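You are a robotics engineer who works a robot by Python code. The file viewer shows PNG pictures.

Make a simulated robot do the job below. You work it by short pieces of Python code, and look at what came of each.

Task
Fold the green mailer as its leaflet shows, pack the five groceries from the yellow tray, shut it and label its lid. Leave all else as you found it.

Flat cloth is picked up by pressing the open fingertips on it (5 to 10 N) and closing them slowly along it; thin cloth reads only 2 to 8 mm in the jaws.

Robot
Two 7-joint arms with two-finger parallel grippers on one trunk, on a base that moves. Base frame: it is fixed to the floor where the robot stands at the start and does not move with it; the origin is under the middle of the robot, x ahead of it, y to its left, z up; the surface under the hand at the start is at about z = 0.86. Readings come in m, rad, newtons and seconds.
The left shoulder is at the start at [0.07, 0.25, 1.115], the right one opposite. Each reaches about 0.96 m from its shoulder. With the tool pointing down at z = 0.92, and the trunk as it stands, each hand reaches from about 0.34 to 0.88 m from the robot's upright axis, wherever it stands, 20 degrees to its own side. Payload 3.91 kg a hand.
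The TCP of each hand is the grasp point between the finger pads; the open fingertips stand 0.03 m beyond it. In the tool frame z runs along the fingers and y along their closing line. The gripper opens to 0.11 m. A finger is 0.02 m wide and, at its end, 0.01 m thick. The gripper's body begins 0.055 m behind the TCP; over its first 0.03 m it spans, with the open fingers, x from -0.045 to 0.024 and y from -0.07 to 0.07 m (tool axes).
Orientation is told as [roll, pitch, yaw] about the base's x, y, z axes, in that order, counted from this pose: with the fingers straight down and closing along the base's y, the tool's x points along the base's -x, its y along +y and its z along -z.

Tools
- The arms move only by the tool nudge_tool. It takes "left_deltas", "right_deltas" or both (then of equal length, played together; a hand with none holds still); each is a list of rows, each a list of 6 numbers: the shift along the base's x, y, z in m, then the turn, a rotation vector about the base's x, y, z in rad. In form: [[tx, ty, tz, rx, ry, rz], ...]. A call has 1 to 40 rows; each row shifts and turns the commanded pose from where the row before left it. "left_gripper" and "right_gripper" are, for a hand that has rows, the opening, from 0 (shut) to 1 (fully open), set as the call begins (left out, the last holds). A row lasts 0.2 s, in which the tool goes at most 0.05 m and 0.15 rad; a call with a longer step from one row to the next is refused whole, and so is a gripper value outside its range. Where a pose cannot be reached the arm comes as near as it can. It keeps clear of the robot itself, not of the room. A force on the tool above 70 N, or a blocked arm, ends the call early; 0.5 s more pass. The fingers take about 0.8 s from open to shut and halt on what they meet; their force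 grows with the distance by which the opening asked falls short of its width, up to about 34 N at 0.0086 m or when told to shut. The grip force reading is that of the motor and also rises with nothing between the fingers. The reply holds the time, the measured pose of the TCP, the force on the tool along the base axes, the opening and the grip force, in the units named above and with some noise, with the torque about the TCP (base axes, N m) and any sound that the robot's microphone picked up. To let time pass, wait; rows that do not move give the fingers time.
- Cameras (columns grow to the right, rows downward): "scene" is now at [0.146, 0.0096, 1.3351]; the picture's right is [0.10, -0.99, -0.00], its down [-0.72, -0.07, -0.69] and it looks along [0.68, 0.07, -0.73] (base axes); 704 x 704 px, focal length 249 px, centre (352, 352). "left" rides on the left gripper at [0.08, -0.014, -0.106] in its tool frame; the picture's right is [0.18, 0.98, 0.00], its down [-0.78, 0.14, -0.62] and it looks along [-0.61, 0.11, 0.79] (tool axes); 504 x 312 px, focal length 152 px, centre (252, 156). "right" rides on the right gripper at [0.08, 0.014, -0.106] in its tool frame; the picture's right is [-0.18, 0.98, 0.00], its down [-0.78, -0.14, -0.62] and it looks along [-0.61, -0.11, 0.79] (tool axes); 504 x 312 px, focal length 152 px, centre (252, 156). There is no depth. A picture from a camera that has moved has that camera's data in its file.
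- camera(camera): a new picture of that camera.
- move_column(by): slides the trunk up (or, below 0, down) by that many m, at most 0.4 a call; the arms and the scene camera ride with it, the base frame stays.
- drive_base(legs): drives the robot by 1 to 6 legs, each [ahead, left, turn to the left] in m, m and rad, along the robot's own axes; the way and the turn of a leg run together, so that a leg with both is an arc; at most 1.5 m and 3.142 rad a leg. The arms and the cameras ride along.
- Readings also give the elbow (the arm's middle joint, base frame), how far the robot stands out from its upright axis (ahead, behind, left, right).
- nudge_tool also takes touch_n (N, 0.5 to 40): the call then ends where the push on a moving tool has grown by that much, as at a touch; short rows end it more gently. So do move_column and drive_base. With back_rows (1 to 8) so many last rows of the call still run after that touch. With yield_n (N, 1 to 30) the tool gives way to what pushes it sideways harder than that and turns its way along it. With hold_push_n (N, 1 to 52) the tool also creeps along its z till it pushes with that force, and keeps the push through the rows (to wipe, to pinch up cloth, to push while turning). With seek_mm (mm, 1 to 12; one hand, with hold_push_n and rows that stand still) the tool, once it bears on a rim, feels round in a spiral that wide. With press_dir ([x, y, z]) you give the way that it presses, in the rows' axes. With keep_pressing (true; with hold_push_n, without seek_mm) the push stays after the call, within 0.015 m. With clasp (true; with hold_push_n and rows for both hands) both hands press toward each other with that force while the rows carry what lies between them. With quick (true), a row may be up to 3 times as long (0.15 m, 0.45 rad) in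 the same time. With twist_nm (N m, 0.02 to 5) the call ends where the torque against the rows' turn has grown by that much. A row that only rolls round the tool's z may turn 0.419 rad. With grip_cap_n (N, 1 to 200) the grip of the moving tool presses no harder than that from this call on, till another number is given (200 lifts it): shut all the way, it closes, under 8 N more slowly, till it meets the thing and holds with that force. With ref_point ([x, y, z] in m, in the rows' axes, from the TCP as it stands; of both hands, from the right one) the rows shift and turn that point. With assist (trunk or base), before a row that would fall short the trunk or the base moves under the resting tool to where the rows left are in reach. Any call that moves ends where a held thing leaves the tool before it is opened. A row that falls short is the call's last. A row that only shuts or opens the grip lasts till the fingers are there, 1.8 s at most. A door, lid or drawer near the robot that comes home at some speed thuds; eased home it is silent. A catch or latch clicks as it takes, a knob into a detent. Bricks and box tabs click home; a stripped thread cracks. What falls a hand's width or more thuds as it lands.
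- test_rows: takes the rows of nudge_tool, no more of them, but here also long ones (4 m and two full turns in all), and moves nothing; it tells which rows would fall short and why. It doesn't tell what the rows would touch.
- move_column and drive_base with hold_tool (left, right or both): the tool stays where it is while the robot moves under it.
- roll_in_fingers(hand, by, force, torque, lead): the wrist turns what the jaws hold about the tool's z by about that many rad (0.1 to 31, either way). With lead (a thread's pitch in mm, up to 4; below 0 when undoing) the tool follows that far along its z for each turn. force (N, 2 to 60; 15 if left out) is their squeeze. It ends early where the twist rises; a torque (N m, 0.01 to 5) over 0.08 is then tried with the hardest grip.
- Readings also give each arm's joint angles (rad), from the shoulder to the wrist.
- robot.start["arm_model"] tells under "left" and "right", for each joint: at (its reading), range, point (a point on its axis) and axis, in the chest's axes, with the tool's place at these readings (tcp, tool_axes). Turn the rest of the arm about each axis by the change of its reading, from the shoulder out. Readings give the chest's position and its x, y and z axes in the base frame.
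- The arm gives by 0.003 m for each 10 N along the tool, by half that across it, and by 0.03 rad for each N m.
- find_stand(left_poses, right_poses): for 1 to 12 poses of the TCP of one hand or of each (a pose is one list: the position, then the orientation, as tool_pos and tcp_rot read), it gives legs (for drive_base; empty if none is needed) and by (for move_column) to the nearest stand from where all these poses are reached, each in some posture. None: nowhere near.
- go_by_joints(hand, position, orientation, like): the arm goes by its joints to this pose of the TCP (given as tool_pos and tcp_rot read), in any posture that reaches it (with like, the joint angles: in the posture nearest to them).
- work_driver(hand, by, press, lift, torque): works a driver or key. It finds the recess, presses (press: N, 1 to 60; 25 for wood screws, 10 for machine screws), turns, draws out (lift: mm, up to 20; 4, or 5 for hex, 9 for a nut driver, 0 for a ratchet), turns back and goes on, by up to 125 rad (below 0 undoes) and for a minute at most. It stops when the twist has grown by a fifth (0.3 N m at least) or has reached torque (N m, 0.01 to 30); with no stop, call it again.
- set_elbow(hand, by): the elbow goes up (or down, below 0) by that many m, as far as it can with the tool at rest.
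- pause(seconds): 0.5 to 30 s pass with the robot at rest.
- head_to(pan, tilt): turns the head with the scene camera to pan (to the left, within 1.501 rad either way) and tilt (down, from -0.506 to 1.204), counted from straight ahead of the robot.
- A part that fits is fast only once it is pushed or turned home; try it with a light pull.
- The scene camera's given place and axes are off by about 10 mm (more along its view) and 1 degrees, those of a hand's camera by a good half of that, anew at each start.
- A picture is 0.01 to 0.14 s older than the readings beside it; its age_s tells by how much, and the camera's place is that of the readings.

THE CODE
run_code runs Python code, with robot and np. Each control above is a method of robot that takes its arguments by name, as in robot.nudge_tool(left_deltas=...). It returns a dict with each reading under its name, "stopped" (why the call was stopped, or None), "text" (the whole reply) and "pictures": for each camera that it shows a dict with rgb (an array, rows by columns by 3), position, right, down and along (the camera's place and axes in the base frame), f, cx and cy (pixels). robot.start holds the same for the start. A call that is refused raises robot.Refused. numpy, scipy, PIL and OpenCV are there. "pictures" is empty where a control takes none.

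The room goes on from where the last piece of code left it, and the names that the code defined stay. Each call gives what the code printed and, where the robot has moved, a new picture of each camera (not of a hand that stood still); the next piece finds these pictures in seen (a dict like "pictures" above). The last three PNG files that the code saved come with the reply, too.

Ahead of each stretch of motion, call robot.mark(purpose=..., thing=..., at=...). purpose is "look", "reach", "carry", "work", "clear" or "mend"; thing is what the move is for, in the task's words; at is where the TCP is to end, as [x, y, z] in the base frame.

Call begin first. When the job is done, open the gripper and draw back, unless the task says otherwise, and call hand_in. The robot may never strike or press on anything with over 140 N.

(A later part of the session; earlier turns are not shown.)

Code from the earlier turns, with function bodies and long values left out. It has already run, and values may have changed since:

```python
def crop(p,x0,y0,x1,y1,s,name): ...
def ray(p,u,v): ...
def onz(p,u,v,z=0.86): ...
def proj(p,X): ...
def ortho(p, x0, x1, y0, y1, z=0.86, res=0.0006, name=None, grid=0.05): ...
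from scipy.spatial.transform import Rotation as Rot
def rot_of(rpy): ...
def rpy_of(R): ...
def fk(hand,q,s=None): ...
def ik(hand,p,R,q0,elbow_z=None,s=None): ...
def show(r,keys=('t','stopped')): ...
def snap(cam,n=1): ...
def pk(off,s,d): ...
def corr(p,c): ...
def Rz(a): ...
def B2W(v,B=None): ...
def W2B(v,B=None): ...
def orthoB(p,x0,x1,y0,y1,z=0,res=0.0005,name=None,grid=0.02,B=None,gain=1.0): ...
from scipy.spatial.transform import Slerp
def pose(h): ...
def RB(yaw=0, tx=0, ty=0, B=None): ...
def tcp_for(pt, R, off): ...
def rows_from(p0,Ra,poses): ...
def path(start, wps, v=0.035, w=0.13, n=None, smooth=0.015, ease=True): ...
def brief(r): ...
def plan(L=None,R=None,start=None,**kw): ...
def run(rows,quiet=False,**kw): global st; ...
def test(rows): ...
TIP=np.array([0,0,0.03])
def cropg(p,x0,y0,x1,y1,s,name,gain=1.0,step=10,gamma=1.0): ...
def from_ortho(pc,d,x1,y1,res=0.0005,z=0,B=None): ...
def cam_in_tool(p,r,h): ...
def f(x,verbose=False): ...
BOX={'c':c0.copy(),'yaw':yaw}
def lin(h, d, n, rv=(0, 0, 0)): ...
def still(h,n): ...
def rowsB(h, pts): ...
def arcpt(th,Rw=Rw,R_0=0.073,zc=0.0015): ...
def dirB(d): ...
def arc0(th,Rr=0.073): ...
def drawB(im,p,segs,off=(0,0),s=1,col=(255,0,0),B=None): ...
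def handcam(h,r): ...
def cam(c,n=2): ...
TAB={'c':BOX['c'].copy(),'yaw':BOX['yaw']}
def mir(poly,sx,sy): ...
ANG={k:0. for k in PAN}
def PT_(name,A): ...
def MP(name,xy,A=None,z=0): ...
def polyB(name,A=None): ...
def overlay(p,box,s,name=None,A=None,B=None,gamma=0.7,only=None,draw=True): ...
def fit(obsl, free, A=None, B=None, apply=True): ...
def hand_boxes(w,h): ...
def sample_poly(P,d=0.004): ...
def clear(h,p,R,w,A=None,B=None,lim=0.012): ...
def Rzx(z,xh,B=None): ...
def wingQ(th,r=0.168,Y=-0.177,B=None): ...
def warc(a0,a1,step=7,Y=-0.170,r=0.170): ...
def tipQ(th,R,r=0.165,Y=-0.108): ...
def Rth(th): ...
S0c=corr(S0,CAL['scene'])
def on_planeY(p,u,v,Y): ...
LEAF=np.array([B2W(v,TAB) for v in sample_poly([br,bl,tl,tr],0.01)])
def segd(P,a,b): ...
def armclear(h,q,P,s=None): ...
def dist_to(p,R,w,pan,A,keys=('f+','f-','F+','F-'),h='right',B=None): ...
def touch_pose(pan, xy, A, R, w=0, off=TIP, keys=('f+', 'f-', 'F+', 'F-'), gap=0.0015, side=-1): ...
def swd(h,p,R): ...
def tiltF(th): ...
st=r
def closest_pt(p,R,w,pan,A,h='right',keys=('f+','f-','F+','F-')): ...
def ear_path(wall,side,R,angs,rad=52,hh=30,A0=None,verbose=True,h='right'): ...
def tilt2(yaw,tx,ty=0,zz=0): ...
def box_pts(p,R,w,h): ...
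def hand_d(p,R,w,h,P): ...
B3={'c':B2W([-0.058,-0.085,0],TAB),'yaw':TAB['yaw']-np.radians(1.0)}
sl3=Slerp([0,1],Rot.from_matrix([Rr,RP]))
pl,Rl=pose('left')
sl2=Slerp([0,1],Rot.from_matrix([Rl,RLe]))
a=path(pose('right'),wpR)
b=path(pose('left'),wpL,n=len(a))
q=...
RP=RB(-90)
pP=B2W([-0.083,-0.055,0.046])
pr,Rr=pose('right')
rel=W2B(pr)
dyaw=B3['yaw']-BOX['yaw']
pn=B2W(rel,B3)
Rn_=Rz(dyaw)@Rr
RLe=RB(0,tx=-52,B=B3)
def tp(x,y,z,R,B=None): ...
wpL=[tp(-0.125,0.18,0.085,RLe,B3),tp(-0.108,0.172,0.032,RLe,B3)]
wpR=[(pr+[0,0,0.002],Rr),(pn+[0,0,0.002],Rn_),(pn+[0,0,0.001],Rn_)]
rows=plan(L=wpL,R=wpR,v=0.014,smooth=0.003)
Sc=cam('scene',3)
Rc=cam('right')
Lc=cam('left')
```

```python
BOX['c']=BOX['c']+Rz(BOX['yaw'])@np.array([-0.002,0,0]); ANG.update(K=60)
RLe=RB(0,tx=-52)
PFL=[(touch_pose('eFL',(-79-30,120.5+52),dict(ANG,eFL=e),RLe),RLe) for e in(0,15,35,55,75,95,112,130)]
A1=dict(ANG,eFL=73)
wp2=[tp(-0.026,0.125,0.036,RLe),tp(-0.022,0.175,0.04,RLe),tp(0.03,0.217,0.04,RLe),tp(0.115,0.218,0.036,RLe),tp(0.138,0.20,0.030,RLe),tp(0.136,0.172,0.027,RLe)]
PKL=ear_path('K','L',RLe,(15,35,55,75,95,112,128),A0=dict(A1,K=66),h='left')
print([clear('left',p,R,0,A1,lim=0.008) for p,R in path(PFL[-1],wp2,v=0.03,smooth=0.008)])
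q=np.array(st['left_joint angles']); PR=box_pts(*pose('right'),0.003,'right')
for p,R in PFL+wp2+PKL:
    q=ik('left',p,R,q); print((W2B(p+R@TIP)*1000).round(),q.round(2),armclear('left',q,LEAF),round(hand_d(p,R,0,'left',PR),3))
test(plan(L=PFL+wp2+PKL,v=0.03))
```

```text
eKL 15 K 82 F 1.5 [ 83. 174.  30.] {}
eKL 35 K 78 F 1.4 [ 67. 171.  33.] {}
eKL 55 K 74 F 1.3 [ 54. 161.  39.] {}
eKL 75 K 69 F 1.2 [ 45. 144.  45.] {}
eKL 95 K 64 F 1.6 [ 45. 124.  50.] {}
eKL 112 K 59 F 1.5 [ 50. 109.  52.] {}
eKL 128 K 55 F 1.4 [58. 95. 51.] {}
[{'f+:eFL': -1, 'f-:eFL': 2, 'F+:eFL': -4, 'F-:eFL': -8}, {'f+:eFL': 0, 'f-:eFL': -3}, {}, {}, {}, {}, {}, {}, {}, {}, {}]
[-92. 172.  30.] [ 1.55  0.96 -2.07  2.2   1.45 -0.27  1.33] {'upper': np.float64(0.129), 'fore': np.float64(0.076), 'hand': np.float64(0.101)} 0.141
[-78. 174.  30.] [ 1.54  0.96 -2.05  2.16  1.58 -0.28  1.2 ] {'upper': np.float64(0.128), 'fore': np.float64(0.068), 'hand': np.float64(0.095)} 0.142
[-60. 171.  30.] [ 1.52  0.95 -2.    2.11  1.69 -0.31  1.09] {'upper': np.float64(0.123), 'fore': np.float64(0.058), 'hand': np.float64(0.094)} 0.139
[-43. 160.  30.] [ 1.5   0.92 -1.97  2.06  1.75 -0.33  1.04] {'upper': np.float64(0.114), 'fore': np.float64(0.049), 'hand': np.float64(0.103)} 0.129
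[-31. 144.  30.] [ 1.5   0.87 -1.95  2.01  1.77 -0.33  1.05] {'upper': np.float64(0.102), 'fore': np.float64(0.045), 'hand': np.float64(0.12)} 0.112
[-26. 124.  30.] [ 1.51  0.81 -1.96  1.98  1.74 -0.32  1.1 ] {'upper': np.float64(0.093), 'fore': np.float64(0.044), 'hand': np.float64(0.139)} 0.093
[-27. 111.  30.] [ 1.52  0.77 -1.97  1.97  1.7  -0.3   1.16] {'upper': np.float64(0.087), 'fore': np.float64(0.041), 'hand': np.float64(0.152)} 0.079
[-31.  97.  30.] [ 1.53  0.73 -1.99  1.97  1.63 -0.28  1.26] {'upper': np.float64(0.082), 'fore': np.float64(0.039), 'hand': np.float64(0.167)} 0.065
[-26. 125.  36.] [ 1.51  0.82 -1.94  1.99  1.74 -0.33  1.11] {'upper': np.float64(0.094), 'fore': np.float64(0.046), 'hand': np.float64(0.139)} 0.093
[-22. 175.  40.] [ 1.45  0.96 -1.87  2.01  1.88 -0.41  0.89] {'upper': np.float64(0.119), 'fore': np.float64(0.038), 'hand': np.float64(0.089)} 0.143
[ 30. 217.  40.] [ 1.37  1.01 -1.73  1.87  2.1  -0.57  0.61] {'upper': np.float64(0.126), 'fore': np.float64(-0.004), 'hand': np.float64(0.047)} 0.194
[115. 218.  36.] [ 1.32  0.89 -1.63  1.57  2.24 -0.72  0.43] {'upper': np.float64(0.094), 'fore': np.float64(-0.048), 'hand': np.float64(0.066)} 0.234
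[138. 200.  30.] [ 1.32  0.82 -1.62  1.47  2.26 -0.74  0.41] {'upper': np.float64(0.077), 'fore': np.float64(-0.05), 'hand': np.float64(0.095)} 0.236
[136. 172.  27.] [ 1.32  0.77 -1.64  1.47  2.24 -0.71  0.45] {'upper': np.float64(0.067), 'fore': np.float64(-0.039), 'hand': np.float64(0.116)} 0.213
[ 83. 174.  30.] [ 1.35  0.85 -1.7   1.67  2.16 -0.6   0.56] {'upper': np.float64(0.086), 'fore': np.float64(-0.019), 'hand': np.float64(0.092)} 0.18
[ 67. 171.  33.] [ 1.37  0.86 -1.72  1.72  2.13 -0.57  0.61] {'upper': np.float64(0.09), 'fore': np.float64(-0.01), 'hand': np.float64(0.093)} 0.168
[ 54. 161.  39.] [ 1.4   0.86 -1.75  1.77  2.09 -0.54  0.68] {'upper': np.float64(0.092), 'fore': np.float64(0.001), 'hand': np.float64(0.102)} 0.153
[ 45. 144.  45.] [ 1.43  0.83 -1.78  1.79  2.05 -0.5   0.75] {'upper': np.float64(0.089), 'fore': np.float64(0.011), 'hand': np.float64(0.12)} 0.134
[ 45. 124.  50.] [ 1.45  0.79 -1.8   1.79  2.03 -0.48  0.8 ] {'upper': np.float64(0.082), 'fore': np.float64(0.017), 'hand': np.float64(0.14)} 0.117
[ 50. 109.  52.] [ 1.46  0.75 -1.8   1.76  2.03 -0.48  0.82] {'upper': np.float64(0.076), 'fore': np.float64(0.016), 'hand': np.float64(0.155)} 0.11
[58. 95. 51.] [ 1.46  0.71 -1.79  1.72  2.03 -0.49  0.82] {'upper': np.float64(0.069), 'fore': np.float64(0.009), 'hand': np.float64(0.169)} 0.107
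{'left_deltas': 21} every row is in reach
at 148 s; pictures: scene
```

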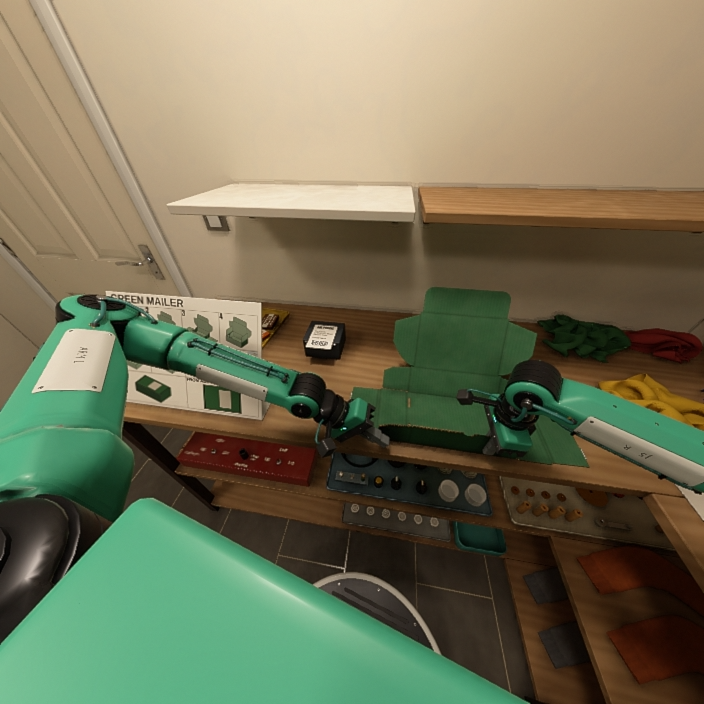

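```python
for zz,tx in((0,-52),(12,-50),(20,-48),(0,-45)):
    R=tilt2(0,tx,0,zz)
    for ez in(1.25,1.32,1.40):
        q=np.array(st['left_joint angles']); res=[]
        for p,_ in [pose('left')]*3+PFL+wp2+PKL:
            p=p+RLe@TIP-R@TIP; q=ik('left',p,R,q,elbow_z=ez); pp,RR_,pts=fk('left',q)
            res.append((armclear('left',q,LEAF)['fore'],pts[3][2],q[4],q[5],np.linalg.norm(pp-p)))
        res=np.array(res); print(zz,tx,ez,'fore',res[:,0].min(),'elbow z',res[:,1].min().round(2),res[:,1].max().round(2),'q5',res[:,2].min().round(2),res[:,2].max().round(2),'q6',res[:,3].min().round(2),res[:,3].max().round(2),res[:,4].max().round(4))
```

```text
0 -52 1.25 fore -0.025 elbow z 1.24 1.28 q5 -0.1 0.64 q6 -0.07 0.57 0.0
0 -52 1.32 fore -0.014 elbow z 1.26 1.32 q5 -0.11 1.46 q6 -0.06 0.59 0.0001
0 -52 1.4 fore -0.014 elbow z 1.26 1.32 q5 -0.11 1.46 q6 -0.06 0.59 0.0001
12 -50 1.25 fore -0.011 elbow z 1.24 1.25 q5 0.03 2.86 q6 -0.33 -0.12 0.0
12 -50 1.32 fore 0.003 elbow z 1.25 1.32 q5 0.02 1.51 q6 -0.33 0.33 0.0001
12 -50 1.4 fore 0.003 elbow z 1.25 1.33 q5 0.02 1.53 q6 -0.33 0.33 0.0001
20 -48 1.25 fore 0.005 elbow z 1.24 1.25 q5 0.12 2.47 q6 -0.52 -0.13 0.0
20 -48 1.32 fore 0.019 elbow z 1.24 1.3 q5 0.12 0.76 q6 -0.52 0.17 0.0001
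20 -48 1.4 fore 0.019 elbow z 1.24 1.3 q5 0.12 0.76 q6 -0.52 0.17 0.0002
0 -45 1.25 fore -0.013 elbow z 1.25 1.25 q5 1.11 2.86 q6 -0.56 -0.21 0.0
0 -45 1.32 fore 0.004 elbow z 1.29 1.33 q5 -0.03 0.95 q6 -0.09 0.54 0.0036
0 -45 1.4 fore 0.004 elbow z 1.29 1.33 q5 -0.03 1.31 q6 -0.09 0.54 0.0036
at 148 s; pictures: none, as the robot has not moved
```

```python
def evalpath(h,wps,P,ez=None,q0=None,**kw):
    q=np.array(st[h+'_joint angles'] if q0 is None else q0); res=[]
    for p,R in path(pose(h),wps,**kw):
        q=ik(h,p,R,q,elbow_z=ez); pp,RR_,pts=fk(h,q); c=armclear(h,q,P)
        res.append((c['upper'],c['fore'],c['hand'],pts[3][2],q[4],q[5],q[6],np.linalg.norm(pp-p)))
    res=np.array(res); print('ez',ez,'min upper/fore/hand',res[:,:3].min(0),'elbow z',res[:,3].min().round(2),res[:,3].max().round(2),'q5',res[:,4].min().round(2),res[:,4].max().round(2),'q6',res[:,5].min().round(2),res[:,5].max().round(2),'q7',res[:,6].min().round(2),res[:,6].max().round(2),'err',res[:,7].max().round(4))
for dy in(0,-0.04):
  LF=LEAF-Rz(BOX['yaw'])@np.array([0,dy,0])
  for yaw_,tx,zz in((-90,-38,8),(-90,-40,0),(0,-50,12)):
    R=tilt2(yaw_,tx,0,zz); print('---',dy,yaw_,tx,zz)
    PKL=ear_path('K','L',R,(15,35,55,75,95,112,128),A0=dict(A1,K=66),h='left',hh=33,verbose=(dy==0))
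    w2=[tp(-0.026,0.125,0.036,RLe),tp(-0.015,0.165,0.075,RLe),tp(0.07,0.188,0.098,R),tp(0.142,0.188,0.082,R),tp(0.145,0.178,0.05,R),tp(0.137,0.172,0.027,R)]
    if dy==0: print([clear('left',p,R_,0,A1,lim=0.008) for p,R_ in path(PFL[-1],w2,v=0.02,smooth=0.008)][2:])
    for ez in(None,1.15,1.25): evalpath('left',PFL+w2+PKL,LF,ez,v=0.03)
```

```text
--- 0 -90 -38 8
eKL 15 K 87 F 1.2 [ 85. 175.  33.] {}
eKL 35 K 82 F 1.1 [ 67. 172.  35.] {}
eKL 55 K 75 F 1.4 [ 55. 162.  41.] {}
eKL 75 K 69 F 1.3 [ 47. 147.  47.] {}
eKL 95 K 65 F 1.2 [ 45. 126.  52.] {}
eKL 112 K 58 F 1.5 [ 52. 110.  55.] {}
eKL 128 K 54 F 1.5 [60. 96. 54.] {}
[{'f+:eFL': 0, 'f-:eFL': -4}, {}, {}, {}, {}, {}, {}, {}, {}, {}, {}, {}, {}, {}, {}, {}, {}, {}, {}, {}, {}, {}]
ez None min upper/fore/hand [ 0.067 -0.007  0.096] elbow z 1.15 1.19 q5 1.45 1.9 q6 -0.83 -0.27 q7 -0.59 1.32 err 0.0
ez 1.15 min upper/fore/hand [ 0.061 -0.007  0.096] elbow z 1.15 1.15 q5 1.45 1.83 q6 -0.9 -0.36 q7 -0.58 1.29 err 0.0
ez 1.25 min upper/fore/hand [0.108 0.023 0.096] elbow z 1.24 1.25 q5 1.14 2.72 q6 -0.62 -0.04 q7 -0.83 1.74 err 0.0
--- 0 -90 -40 0
eKL 15 K 86 F 1.2 [ 84. 175.  33.] {}
eKL 35 K 79 F 1.4 [ 68. 172.  36.] {}
eKL 55 K 74 F 1.3 [ 55. 162.  41.] {'body:wL': 8}
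eKL 75 K 69 F 1.2 [ 46. 145.  47.] {'body:wL': 8}
eKL 95 K 64 F 1.6 [ 46. 126.  53.] {}
eKL 112 K 59 F 1.5 [ 52. 111.  55.] {}
eKL 128 K 54 F 1.4 [60. 97. 54.] {}
[{'f+:eFL': -1, 'f-:eFL': -4}, {}, {}, {}, {}, {}, {}, {}, {}, {}, {}, {}, {}, {}, {}, {}, {}, {}, {}, {}, {}, {}, {}]
ez None min upper/fore/hand [ 0.06  -0.019  0.091] elbow z 1.13 1.18 q5 1.45 1.96 q6 -0.92 -0.27 q7 -0.83 1.33 err 0.0
ez 1.15 min upper/fore/hand [ 0.061 -0.016  0.091] elbow z 1.15 1.15 q5 1.45 2.01 q6 -0.92 -0.36 q7 -0.85 1.29 err 0.0
ez 1.25 min upper/fore/hand [0.107 0.017 0.091] elbow z 1.24 1.25 q5 1.13 2.72 q6 -0.68 -0.04 q7 -1.18 1.74 err 0.0
--- 0 0 -50 12
eKL 15 K 87 F 1.2 [ 80. 174.  33.] {}
eKL 35 K 80 F 1.5 [ 67. 171.  36.] {}
eKL 55 K 75 F 1.3 [ 54. 162.  41.] {}
eKL 75 K 70 F 1.2 [ 46. 146.  47.] {}
eKL 95 K 65 F 1.2 [ 45. 125.  52.] {}
eKL 112 K 58 F 1.5 [ 53. 108.  55.] {}
eKL 128 K 54 F 1.5 [62. 94. 54.] {}
[{'f+:eFL': -1, 'f-:eFL': -4}, {}, {}, {}, {}, {}, {}, {}, {}, {}, {}, {}, {}, {}, {}]
ez None min upper/fore/hand [ 0.082 -0.018  0.078] elbow z 1.15 1.2 q5 1.45 2.03 q6 -0.56 -0.27 q7 0.85 1.51 err 0.0
ez 1.15 min upper/fore/hand [ 0.07  -0.019  0.078] elbow z 1.15 1.15 q5 1.45 2.01 q6 -0.61 -0.36 q7 0.85 1.49 err 0.0
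ez 1.25 min upper/fore/hand [0.111 0.005 0.078] elbow z 1.24 1.25 q5 1.12 2.86 q6 -0.37 -0.04 q7 0.23 1.76 err 0.0
--- -0.04 -90 -38 8
ez None min upper/fore/hand [0.068 0.003 0.135] elbow z 1.15 1.19 q5 1.45 1.9 q6 -0.83 -0.27 q7 -0.59 1.32 err 0.0
ez 1.15 min upper/fore/hand [0.061 0.003 0.135] elbow z 1.15 1.15 q5 1.45 1.83 q6 -0.9 -0.36 q7 -0.58 1.29 err 0.0
ez 1.25 min upper/fore/hand [0.108 0.04  0.135] elbow z 1.24 1.25 q5 1.14 2.72 q6 -0.62 -0.04 q7 -0.83 1.74 err 0.0
--- -0.04 -90 -40 0
ez None min upper/fore/hand [ 0.061 -0.009  0.131] elbow z 1.13 1.18 q5 1.45 1.96 q6 -0.92 -0.27 q7 -0.83 1.33 err 0.0
ez 1.15 min upper/fore/hand [ 0.061 -0.004  0.131] elbow z 1.15 1.15 q5 1.45 2.01 q6 -0.92 -0.36 q7 -0.85 1.29 err 0.0
ez 1.25 min upper/fore/hand [0.108 0.036 0.131] elbow z 1.24 1.25 q5 1.13 2.72 q6 -0.68 -0.04 q7 -1.18 1.74 err 0.0
--- -0.04 0 -50 12
ez None min upper/fore/hand [0.082 0.005 0.118] elbow z 1.15 1.2 q5 1.45 2.03 q6 -0.56 -0.27 q7 0.85 1.51 err 0.0
ez 1.15 min upper/fore/hand [0.07  0.004 0.118] elbow z 1.15 1.15 q5 1.45 2.01 q6 -0.61 -0.36 q7 0.85 1.49 err 0.0
ez 1.25 min upper/fore/hand [0.112 0.031 0.118] elbow z 1.24 1.25 q5 1.12 2.86 q6 -0.37 -0.04 q7 0.23 1.76 err 0.0
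at 148 s; pictures: none, as the robot has not moved
```

```python
# right card stand (same build as the leaflet), from the first picture
rb=W2B(onz(S0c,650,428,0.86),TAB); print(rb)
STAND=np.array([B2W(v,TAB) for v in sample_poly([rb,rb+[0,-0.42,0],rb+[0.151,-0.42,0.263],rb+[0.151,0,0.263]],0.01)])
print([proj(S0c,B2W(rb+np.array([0.151,0,0.263])*t,TAB)).round() for t in(0,0.3,0.6,1)])
st_keep=st
for up in(0.1,0.15):
    st=dict(st_keep); st['chest position']=list(np.array(st_keep['chest position'])+[0,0,up])
    q0=np.array(st['left_joint angles'])
    for k in range(3): q0=ik('left',*pose('left'),q0)
    for yaw_,tx,zz in((-90,-38,8),(0,-50,12)):
        R=tilt2(yaw_,tx,0,zz); print('---',up,yaw_,tx,zz)
        PKL=ear_path('K','L',R,(15,35,55,75,95,112,128),A0=dict(A1,K=66),h='left',hh=33,verbose=False)
        w2=[tp(-0.026,0.125,0.036,RLe),tp(-0.015,0.165,0.075,RLe),tp(0.07,0.188,0.098,R),tp(0.142,0.188,0.082,R),tp(0.145,0.178,0.05,R),tp(0.137,0.172,0.027,R)]
        for ez in(None,1.2,1.3): evalpath('left',PFL+w2+PKL,LEAF,ez,q0=q0,v=0.03)
st=st_keep
```

```text
[-0.2904 -0.5282 -0.0019]
[array([650., 428.]), array([664., 387.]), array([680., 341.]), array([704., 271.])]
--- 0.1 -90 -38 8
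ez None min upper/fore/hand [0.09  0.009 0.096] elbow z 1.19 1.24 q5 1.25 1.86 q6 -0.72 -0.09 q7 -0.7 1.4 err 0.0
ez 1.2 min upper/fore/hand [0.089 0.008 0.096] elbow z 1.2 1.2 q5 1.38 1.82 q6 -0.78 -0.22 q7 -0.7 1.19 err 0.0
ez 1.3 min upper/fore/hand [0.138 0.043 0.096] elbow z 1.26 1.32 q5 -1.45 1.36 q6 -0.03 0.49 q7 1.47 3.0 err 0.0
--- 0.1 0 -50 12
ez None min upper/fore/hand [ 0.098 -0.007  0.078] elbow z 1.18 1.24 q5 1.24 2.03 q6 -0.49 -0.1 q7 0.68 1.44 err 0.0
ez 1.2 min upper/fore/hand [ 0.096 -0.005  0.078] elbow z 1.2 1.2 q5 1.38 2.16 q6 -0.51 -0.22 q7 0.6 1.41 err 0.0
ez 1.3 min upper/fore/hand [0.136 0.02  0.078] elbow z 1.26 1.34 q5 -0.3 1.35 q6 -0.03 0.29 q7 1.45 3.0 err 0.0
--- 0.15 -90 -38 8
ez None min upper/fore/hand [0.103 0.017 0.096] elbow z 1.2 1.26 q5 1.19 1.85 q6 -0.69 -0.02 q7 -0.76 1.4 err 0.0
ez 1.2 min upper/fore/hand [0.101 0.015 0.096] elbow z 1.2 1.2 q5 1.37 1.78 q6 -0.8 -0.24 q7 -0.76 0.99 err 0.0
ez 1.3 min upper/fore/hand [0.14  0.043 0.096] elbow z 1.26 1.32 q5 -1.53 1.22 q6 -0.01 0.5 q7 1.52 3.0 err 0.0
--- 0.15 0 -50 12
ez None min upper/fore/hand [0.11  0.001 0.078] elbow z 1.19 1.26 q5 1.19 2.03 q6 -0.49 -0.02 q7 0.57 1.4 err 0.0
ez 1.2 min upper/fore/hand [0.108 0.001 0.078] elbow z 1.2 1.2 q5 1.41 2.1 q6 -0.54 -0.24 q7 0.53 1.28 err 0.0
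ez 1.3 min upper/fore/hand [0.139 0.021 0.078] elbow z 1.26 1.34 q5 -0.25 1.22 q6 -0.01 0.29 q7 1.5 3.0 err 0.0
at 148 s; pictures: none, as the robot has not moved
```

```python
def armclear(h,q,P,s=None):
    p,R,pts=fk(h,q,s)
    return dict(upper=round(segd(P,pts[1],pts[3])-0.07,3),fore=round(min(segd(P,pts[3],pts[4])-0.062,segd(P,pts[4],pts[5])-0.047),3),hand=round(hand_d(p,R,0.11,h,P),3))
def virt(tx,ty,hd,up):
    s=dict(st_keep); c=B2W([tx,ty,0],TAB); c[2]=st_keep['chest position'][2]+up; s['chest position']=list(c); s['chest axes']=Rz(TAB['yaw']+np.radians(hd)).T.tolist(); return s
R=tilt2(-90,-38,0,8)
Lp=[tp(-0.09,0.172,0.03,RLe),tp(0.07,0.188,0.098,R),tp(0.145,0.178,0.05,R),tp(0.137,0.172,0.027,R),tp(0.05,0.11,0.05,R)]
Rpin=Rzx([0,-0.87,-0.5],[0,0,1])
Lp2=[tp(0.13,0.10,0.13,Rpin),tp(0.08,0.10,0.14,Rpin)]
Rp=[tp(0,-0.31,0.0,RB(0)),tp(0,-0.25,0.12,RB(0)),tp(0,-0.12,0.13,RB(0)),tp(0,-0.12,0.01,RB(0))]
def minclear(h,P,poses,s,ez):
    q=np.array(st_keep[h+'_joint angles']); out=[]
    for p,R_ in poses:
        for k in range(2): q=ik(h,p,R_,q,elbow_z=ez,s=s)
        c=armclear(h,q,P,s); out.append(min(c.values()) if np.linalg.norm(fk(h,q,s)[0]-p)<0.002 else -1)
    return round(min(out),3)
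for tx,ty,hd,up in((-0.607,0.109,-12.2,0),(-0.607,0.109,-12.2,0.1),(-0.607,0.109,0,0.1),(-0.66,0.06,0,0.06),(-0.66,0.0,0,0.06),(-0.62,0.0,0,0.1),(-0.66,0.03,-6,0.1),(-0.68,0.109,-12.2,0.06)):
    s=virt(tx,ty,hd,up); ez=1.15+up*0.7
    print(tx,ty,hd,up,'ear',minclear('left',LEAF,Lp,s,ez),'pinch',minclear('left',LEAF,Lp2,s,ez),'right',minclear('right',STAND,Rp,s,ez-0.05),minclear('right',STAND,Rp,s,ez+0.1))
```

```text
-0.607 0.109 -12.2 0 ear 0.002 pinch 0.007 right 0.046 0.056
-0.607 0.109 -12.2 0.1 ear 0.021 pinch 0.03 right 0.054 0.067
-0.607 0.109 0 0.1 ear 0.041 pinch 0.053 right 0.049 0.059
-0.66 0.06 0 0.06 ear 0.066 pinch 0.081 right 0.038 0.05
-0.66 0.0 0 0.06 ear 0.077 pinch 0.091 right 0.018 0.036
-0.62 0.0 0 0.1 ear 0.067 pinch 0.08 right 0.014 0.036
-0.66 0.03 -6 0.1 ear 0.068 pinch 0.082 right 0.036 0.055
-0.68 0.109 -12.2 0.06 ear 0.046 pinch 0.059 right 0.065 0.078
at 148 s; pictures: none, as the robot has not moved
```

```python
robot.mark(purpose='work',thing='green mailer: fold the front left ear in',at=PFL[-1][0].tolist())
rows=plan(L=PFL,v=0.016,smooth=0.004); rows['left_deltas']+=[[0.]*6]*12
r=run(rows)
Sc=cam('scene',2); overlay(Sc,(330,340,560,490),5,'a.png',A=dict(ANG,eFL=130))
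robot.mark(purpose='clear',thing='green mailer: off the front left ear',at=tp(-0.012,0.168,0.08,RLe)[0].tolist())
r=run(plan(L=[tp(-0.026,0.125,0.036,RLe),tp(-0.02,0.16,0.05,RLe),tp(-0.005,0.175,0.09,RLe)],v=0.025,smooth=0.005),quiet=True)
r=run(lin('right',[0,0,0.004],2))
def leg_to(tx,ty,hd):
    x,y,h=st['robot x, y, heading']; w=B2W([tx,ty,0],TAB)[:2]-[x,y]; dh=TAB['yaw']+np.radians(hd)-h
    c=Rz(-(h+dh/2))[:2,:2]@w; k=(dh/2)/np.sin(dh/2) if abs(dh)>1e-6 else 1
    return [float(c[0]*k),float(c[1]*k),float(dh)]
leg=leg_to(-0.665,0.07,-1); print(leg)
robot.mark(purpose='reach',thing='green mailer: stand back so both arms clear the card stands',at=st['left_tool_pos'])
r=robot.drive_base(legs=[leg],hold_tool='both'); st=r; brief(r); print(r['robot x, y, heading'])
r=robot.move_column(by=0.06,hold_tool='both'); st=r; brief(r)
Sc=cam('scene',3); overlay(Sc,(340,280,660,520),4,'b.png',A=dict(ANG,eFL=73))
```

```text
t=152.5 stopped=None
 left: B=[-31.6 120.7  47.9] rpy=[-52.3  -0.2  11.5] F_B=[0.3 0.3 0.4] T_B=[-0.04 -0.01  0.  ] w=0.0002 g=26.2 elb=[0.38 0.5  1.19]
 right: B=[-80.5 -53.6  49.5] rpy=[  0.2  -0.1 -79. ] F_B=[ 0.3  0.3 10.8] T_B=[-0.02 -0.01 -0.11] w=0.0025 g=33.7 elb=[ 0.38 -0.49  1.1 ]
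 >> left joints allow a turn about the tool's z of: [4.189, -2.793] | stops so far: 1, the hardest at 103 N
t=155.3 stopped=None
 left: B=[ -5.1 197.  108.1] rpy=[-52.3  -0.1  11. ] F_B=[-0.6 -0.2 -0.7] T_B=[ 0.   -0.03 -0.03] w=0.0002 g=26.7 elb=[0.31 0.57 1.18]
 right: B=[-78.5 -53.9  48.5] rpy=[ -0.1  -0.2 -78.9] F_B=[-0.4 -0.8  1.2] T_B=[ 0.03 -0.03 -0.13] w=0.0025 g=34.0 elb=[ 0.38 -0.49  1.1 ]
 >> right joints allow a turn about the tool's z of: [3.665, -2.443] | stops so far: 1, the hardest at 103 N
[-0.05488394911349497, -0.047094677397627974, 0.1972908109175226]
t=157.7 stopped=None
 left: B=[ -3.5 195.1 108.1] rpy=[-52.1   0.3  11.1] F_B=[-0.5  0.3  0.4] T_B=[0.   0.01 0.03] w=0.0002 g=26.6 elb=[0.23 0.51 1.16]
 right: B=[-81.1 -55.1  48.4] rpy=[ -0.1  -0.2 -78.9] F_B=[-0.4 -1.1  2.9] T_B=[ 0.36 -0.08  0.02] w=0.0025 g=34.3 elb=[ 0.39 -0.5   1.1 ]
 >> stops so far: 1, the hardest at 103 N
[-0.0521, -0.0519, 0.198]
t=159.2 stopped=None
 left: B=[ -3.5 195.3 107.7] rpy=[-52.1   0.2  11.1] F_B=[-0.4  0.1  0.8] T_B=[-0.01  0.02  0.  ] w=0.0002 g=26.3 elb=[0.23 0.5  1.18]
 right: B=[-81.  -55.2  48.4] rpy=[ -0.1  -0.3 -78.8] F_B=[-0.1 -0.1  1. ] T_B=[-0.06 -0.04  0.01] w=0.0025 g=34.1 elb=[ 0.39 -0.49  1.14]
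 >> stops so far: 1, the hardest at 103 N
at 159 s; pictures: scene, left, a.png, b.png
```

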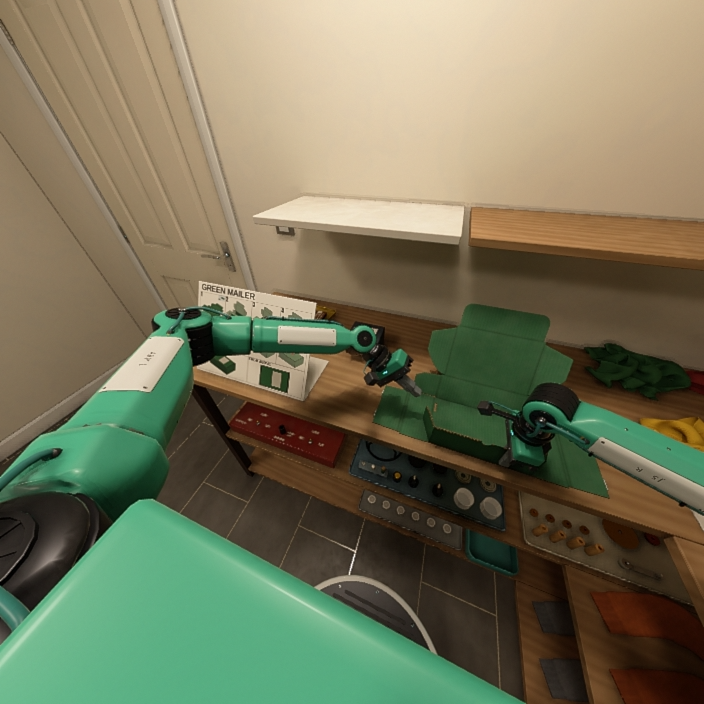

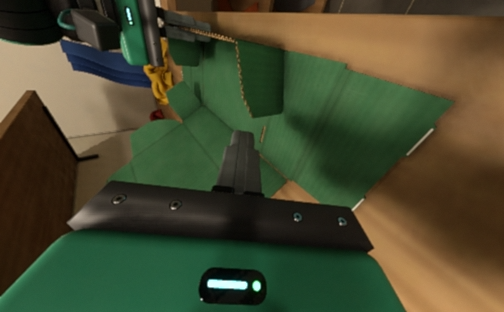

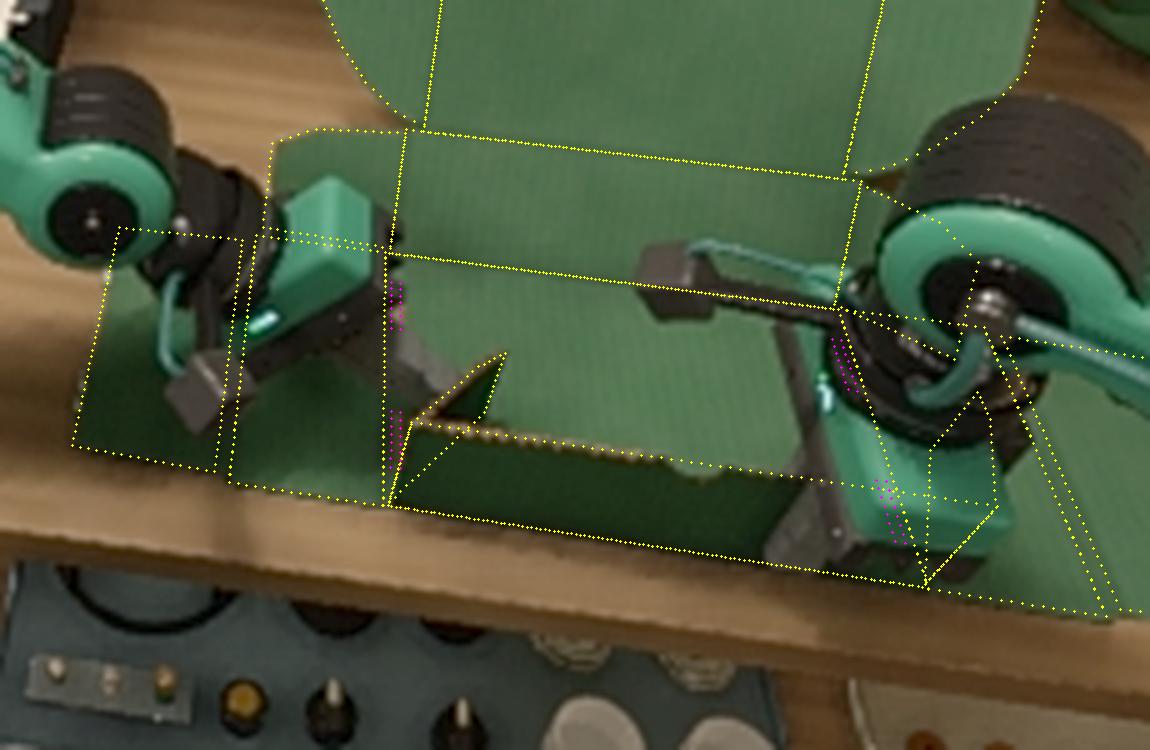

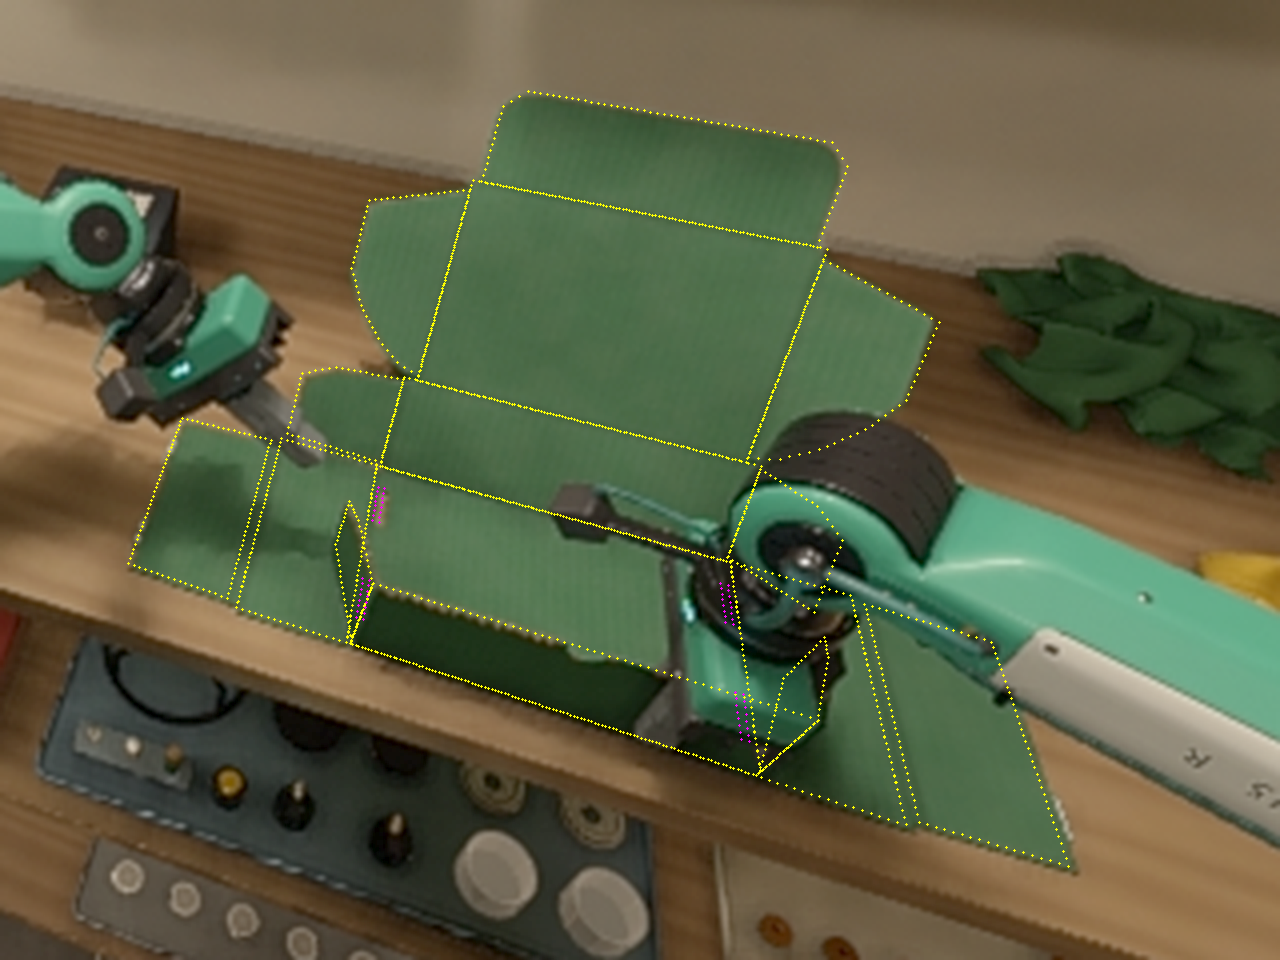

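```python
ANG.update(eFL=73,K=60); A1=dict(ANG)
R=tilt2(0,-50,0,8)
PKL=ear_path('K','L',R,(15,35,55,75,95,112,128),A0=dict(A1,K=65),h='left',hh=32)
w2=[tp(0.07,0.19,0.092,R),tp(0.138,0.192,0.078,R),tp(0.143,0.18,0.048,R),tp(0.136,0.172,0.027,R)]
print([clear('left',p,R_,0,A1,lim=0.01) for p,R_ in path(pose('left'),w2,v=0.02,smooth=0.008)])
for ez in(None,1.1,1.2): evalpath('left',w2+PKL,LEAF,ez,v=0.03)
test(plan(L=w2+PKL,v=0.03))
```

```text
eKL 15 K 85 F 1.2 [ 81. 174.  32.] {}
eKL 35 K 79 F 1.5 [ 68. 171.  35.] {}
eKL 55 K 73 F 1.3 [ 55. 162.  41.] {}
eKL 75 K 68 F 1.2 [ 47. 145.  47.] {}
eKL 95 K 64 F 1.2 [ 46. 124.  52.] {}
eKL 112 K 57 F 1.5 [ 53. 108.  55.] {}
eKL 128 K 53 F 1.4 [62. 95. 53.] {}
[{}, {}, {}, {}, {}, {}, {}, {}, {}, {}, {}]
ez None min upper/fore/hand [0.16  0.033 0.079] elbow z 1.14 1.19 q5 2.14 2.28 q6 -0.83 -0.55 q7 0.32 0.64 err 0.0
ez 1.1 min upper/fore/hand [0.152 0.032 0.079] elbow z 1.1 1.1 q5 1.77 2.0 q6 -1.0 -0.76 q7 0.41 0.78 err 0.0
ez 1.2 min upper/fore/hand [0.174 0.037 0.079] elbow z 1.2 1.2 q5 2.27 2.75 q6 -0.75 -0.48 q7 0.1 0.55 err 0.0
{'left_deltas': 13} every row is in reach
at 159 s; pictures: scene
```

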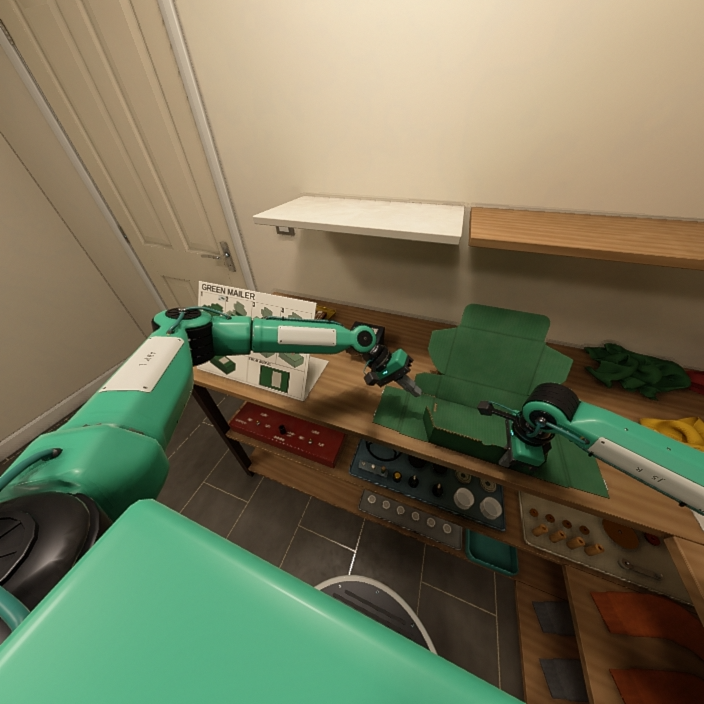

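```python
robot.mark(purpose='reach',thing='green mailer: back left ear',at=w2[-1][0].tolist())
run(plan(L=w2,v=0.025,smooth=0.008),quiet=True)
r=run(still('right',3),hold_push_n=10,keep_pressing=True,quiet=True)
robot.mark(purpose='work',thing='green mailer: fold the back left ear in',at=PKL[-1][0].tolist())
rows=plan(L=PKL,v=0.016,smooth=0.004); rows['left_deltas']+=[[0.]*6]*12
r=run(rows)
Sc=cam('scene',2); Lc=cam('left'); A=dict(ANG,eKL=130)
overlay(Sc,(340,290,620,510),4.5,'a.png',A=A)
overlay(Lc,(0,0,504,230),3,'b.png',A=A)
```

```text
t=168.4 stopped=None
 left: B=[ 58.  119.2  72.2] rpy=[-50.1   0.1  19.3] F_B=[-0.8  0.6  0.4] T_B=[-0.06 -0.01  0.01] w=0.0002 g=26.0 elb=[0.3  0.43 1.17]
 right: B=[-81.  -55.6  48.4] rpy=[  0.1  -0.2 -78.7] F_B=[-1.9 -1.4 10.4] T_B=[-0.08  0.07  0.02] w=0.0025 g=33.7 elb=[ 0.39 -0.49  1.14]
 >> left joints allow a turn about the tool's z of: [3.665, -2.793] | stops so far: 1, the hardest at 103 N
at 168 s; pictures: scene, left, a.png, b.png
```

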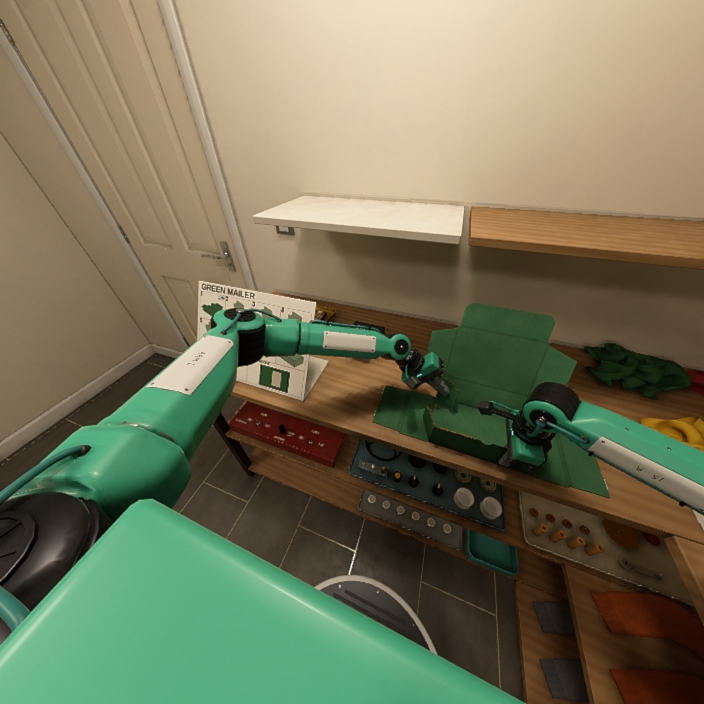

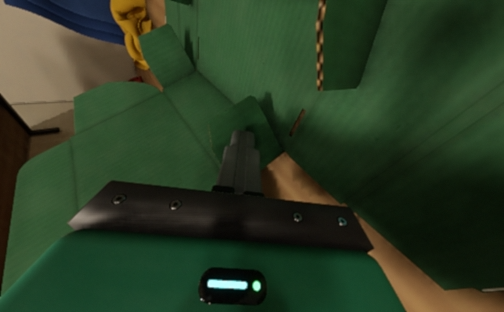

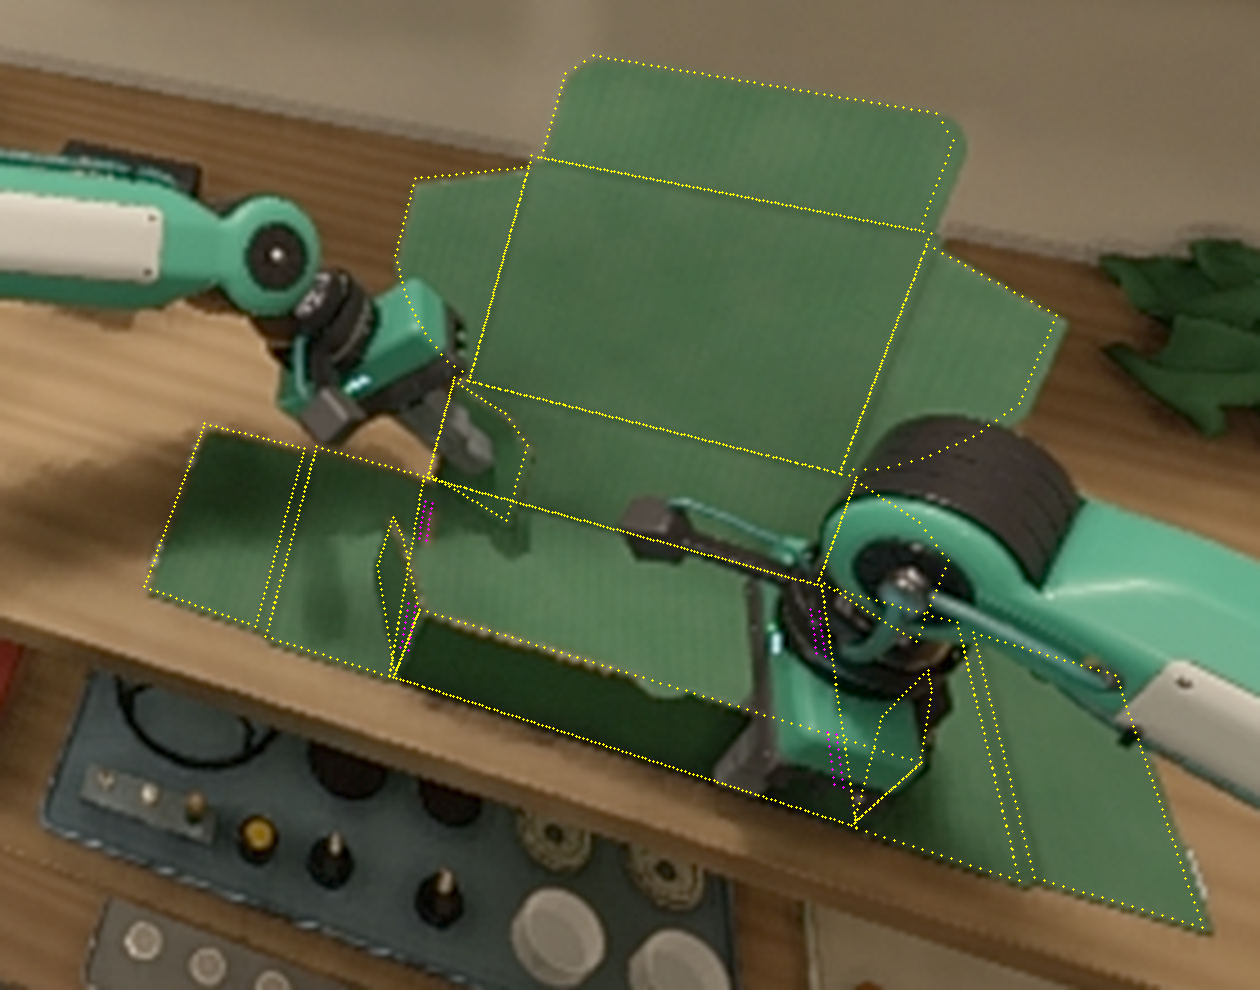

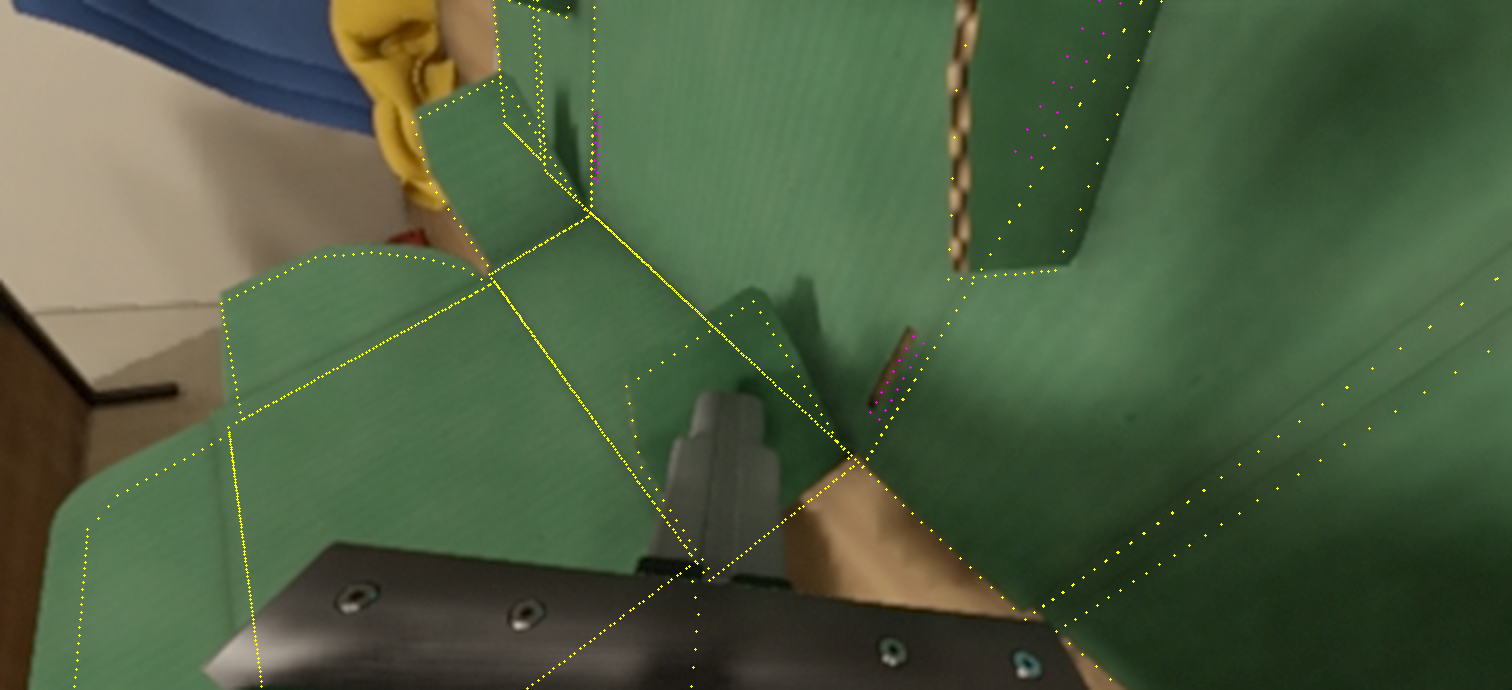

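```python
import inspect
from PIL import Image
ps=cam('scene',3);pl=cam('left',2);pr=cam('right',2)
cropg(ps,340,280,660,520,3,'a.png',gamma=0.8)
cropg(pl,0,0,504,312,2,'b.png',gamma=0.8)
cropg(pr,0,0,504,312,2,'c.png',gamma=0.8)
```

```text
at 168 s; pictures: a.png, b.png, c.png
```

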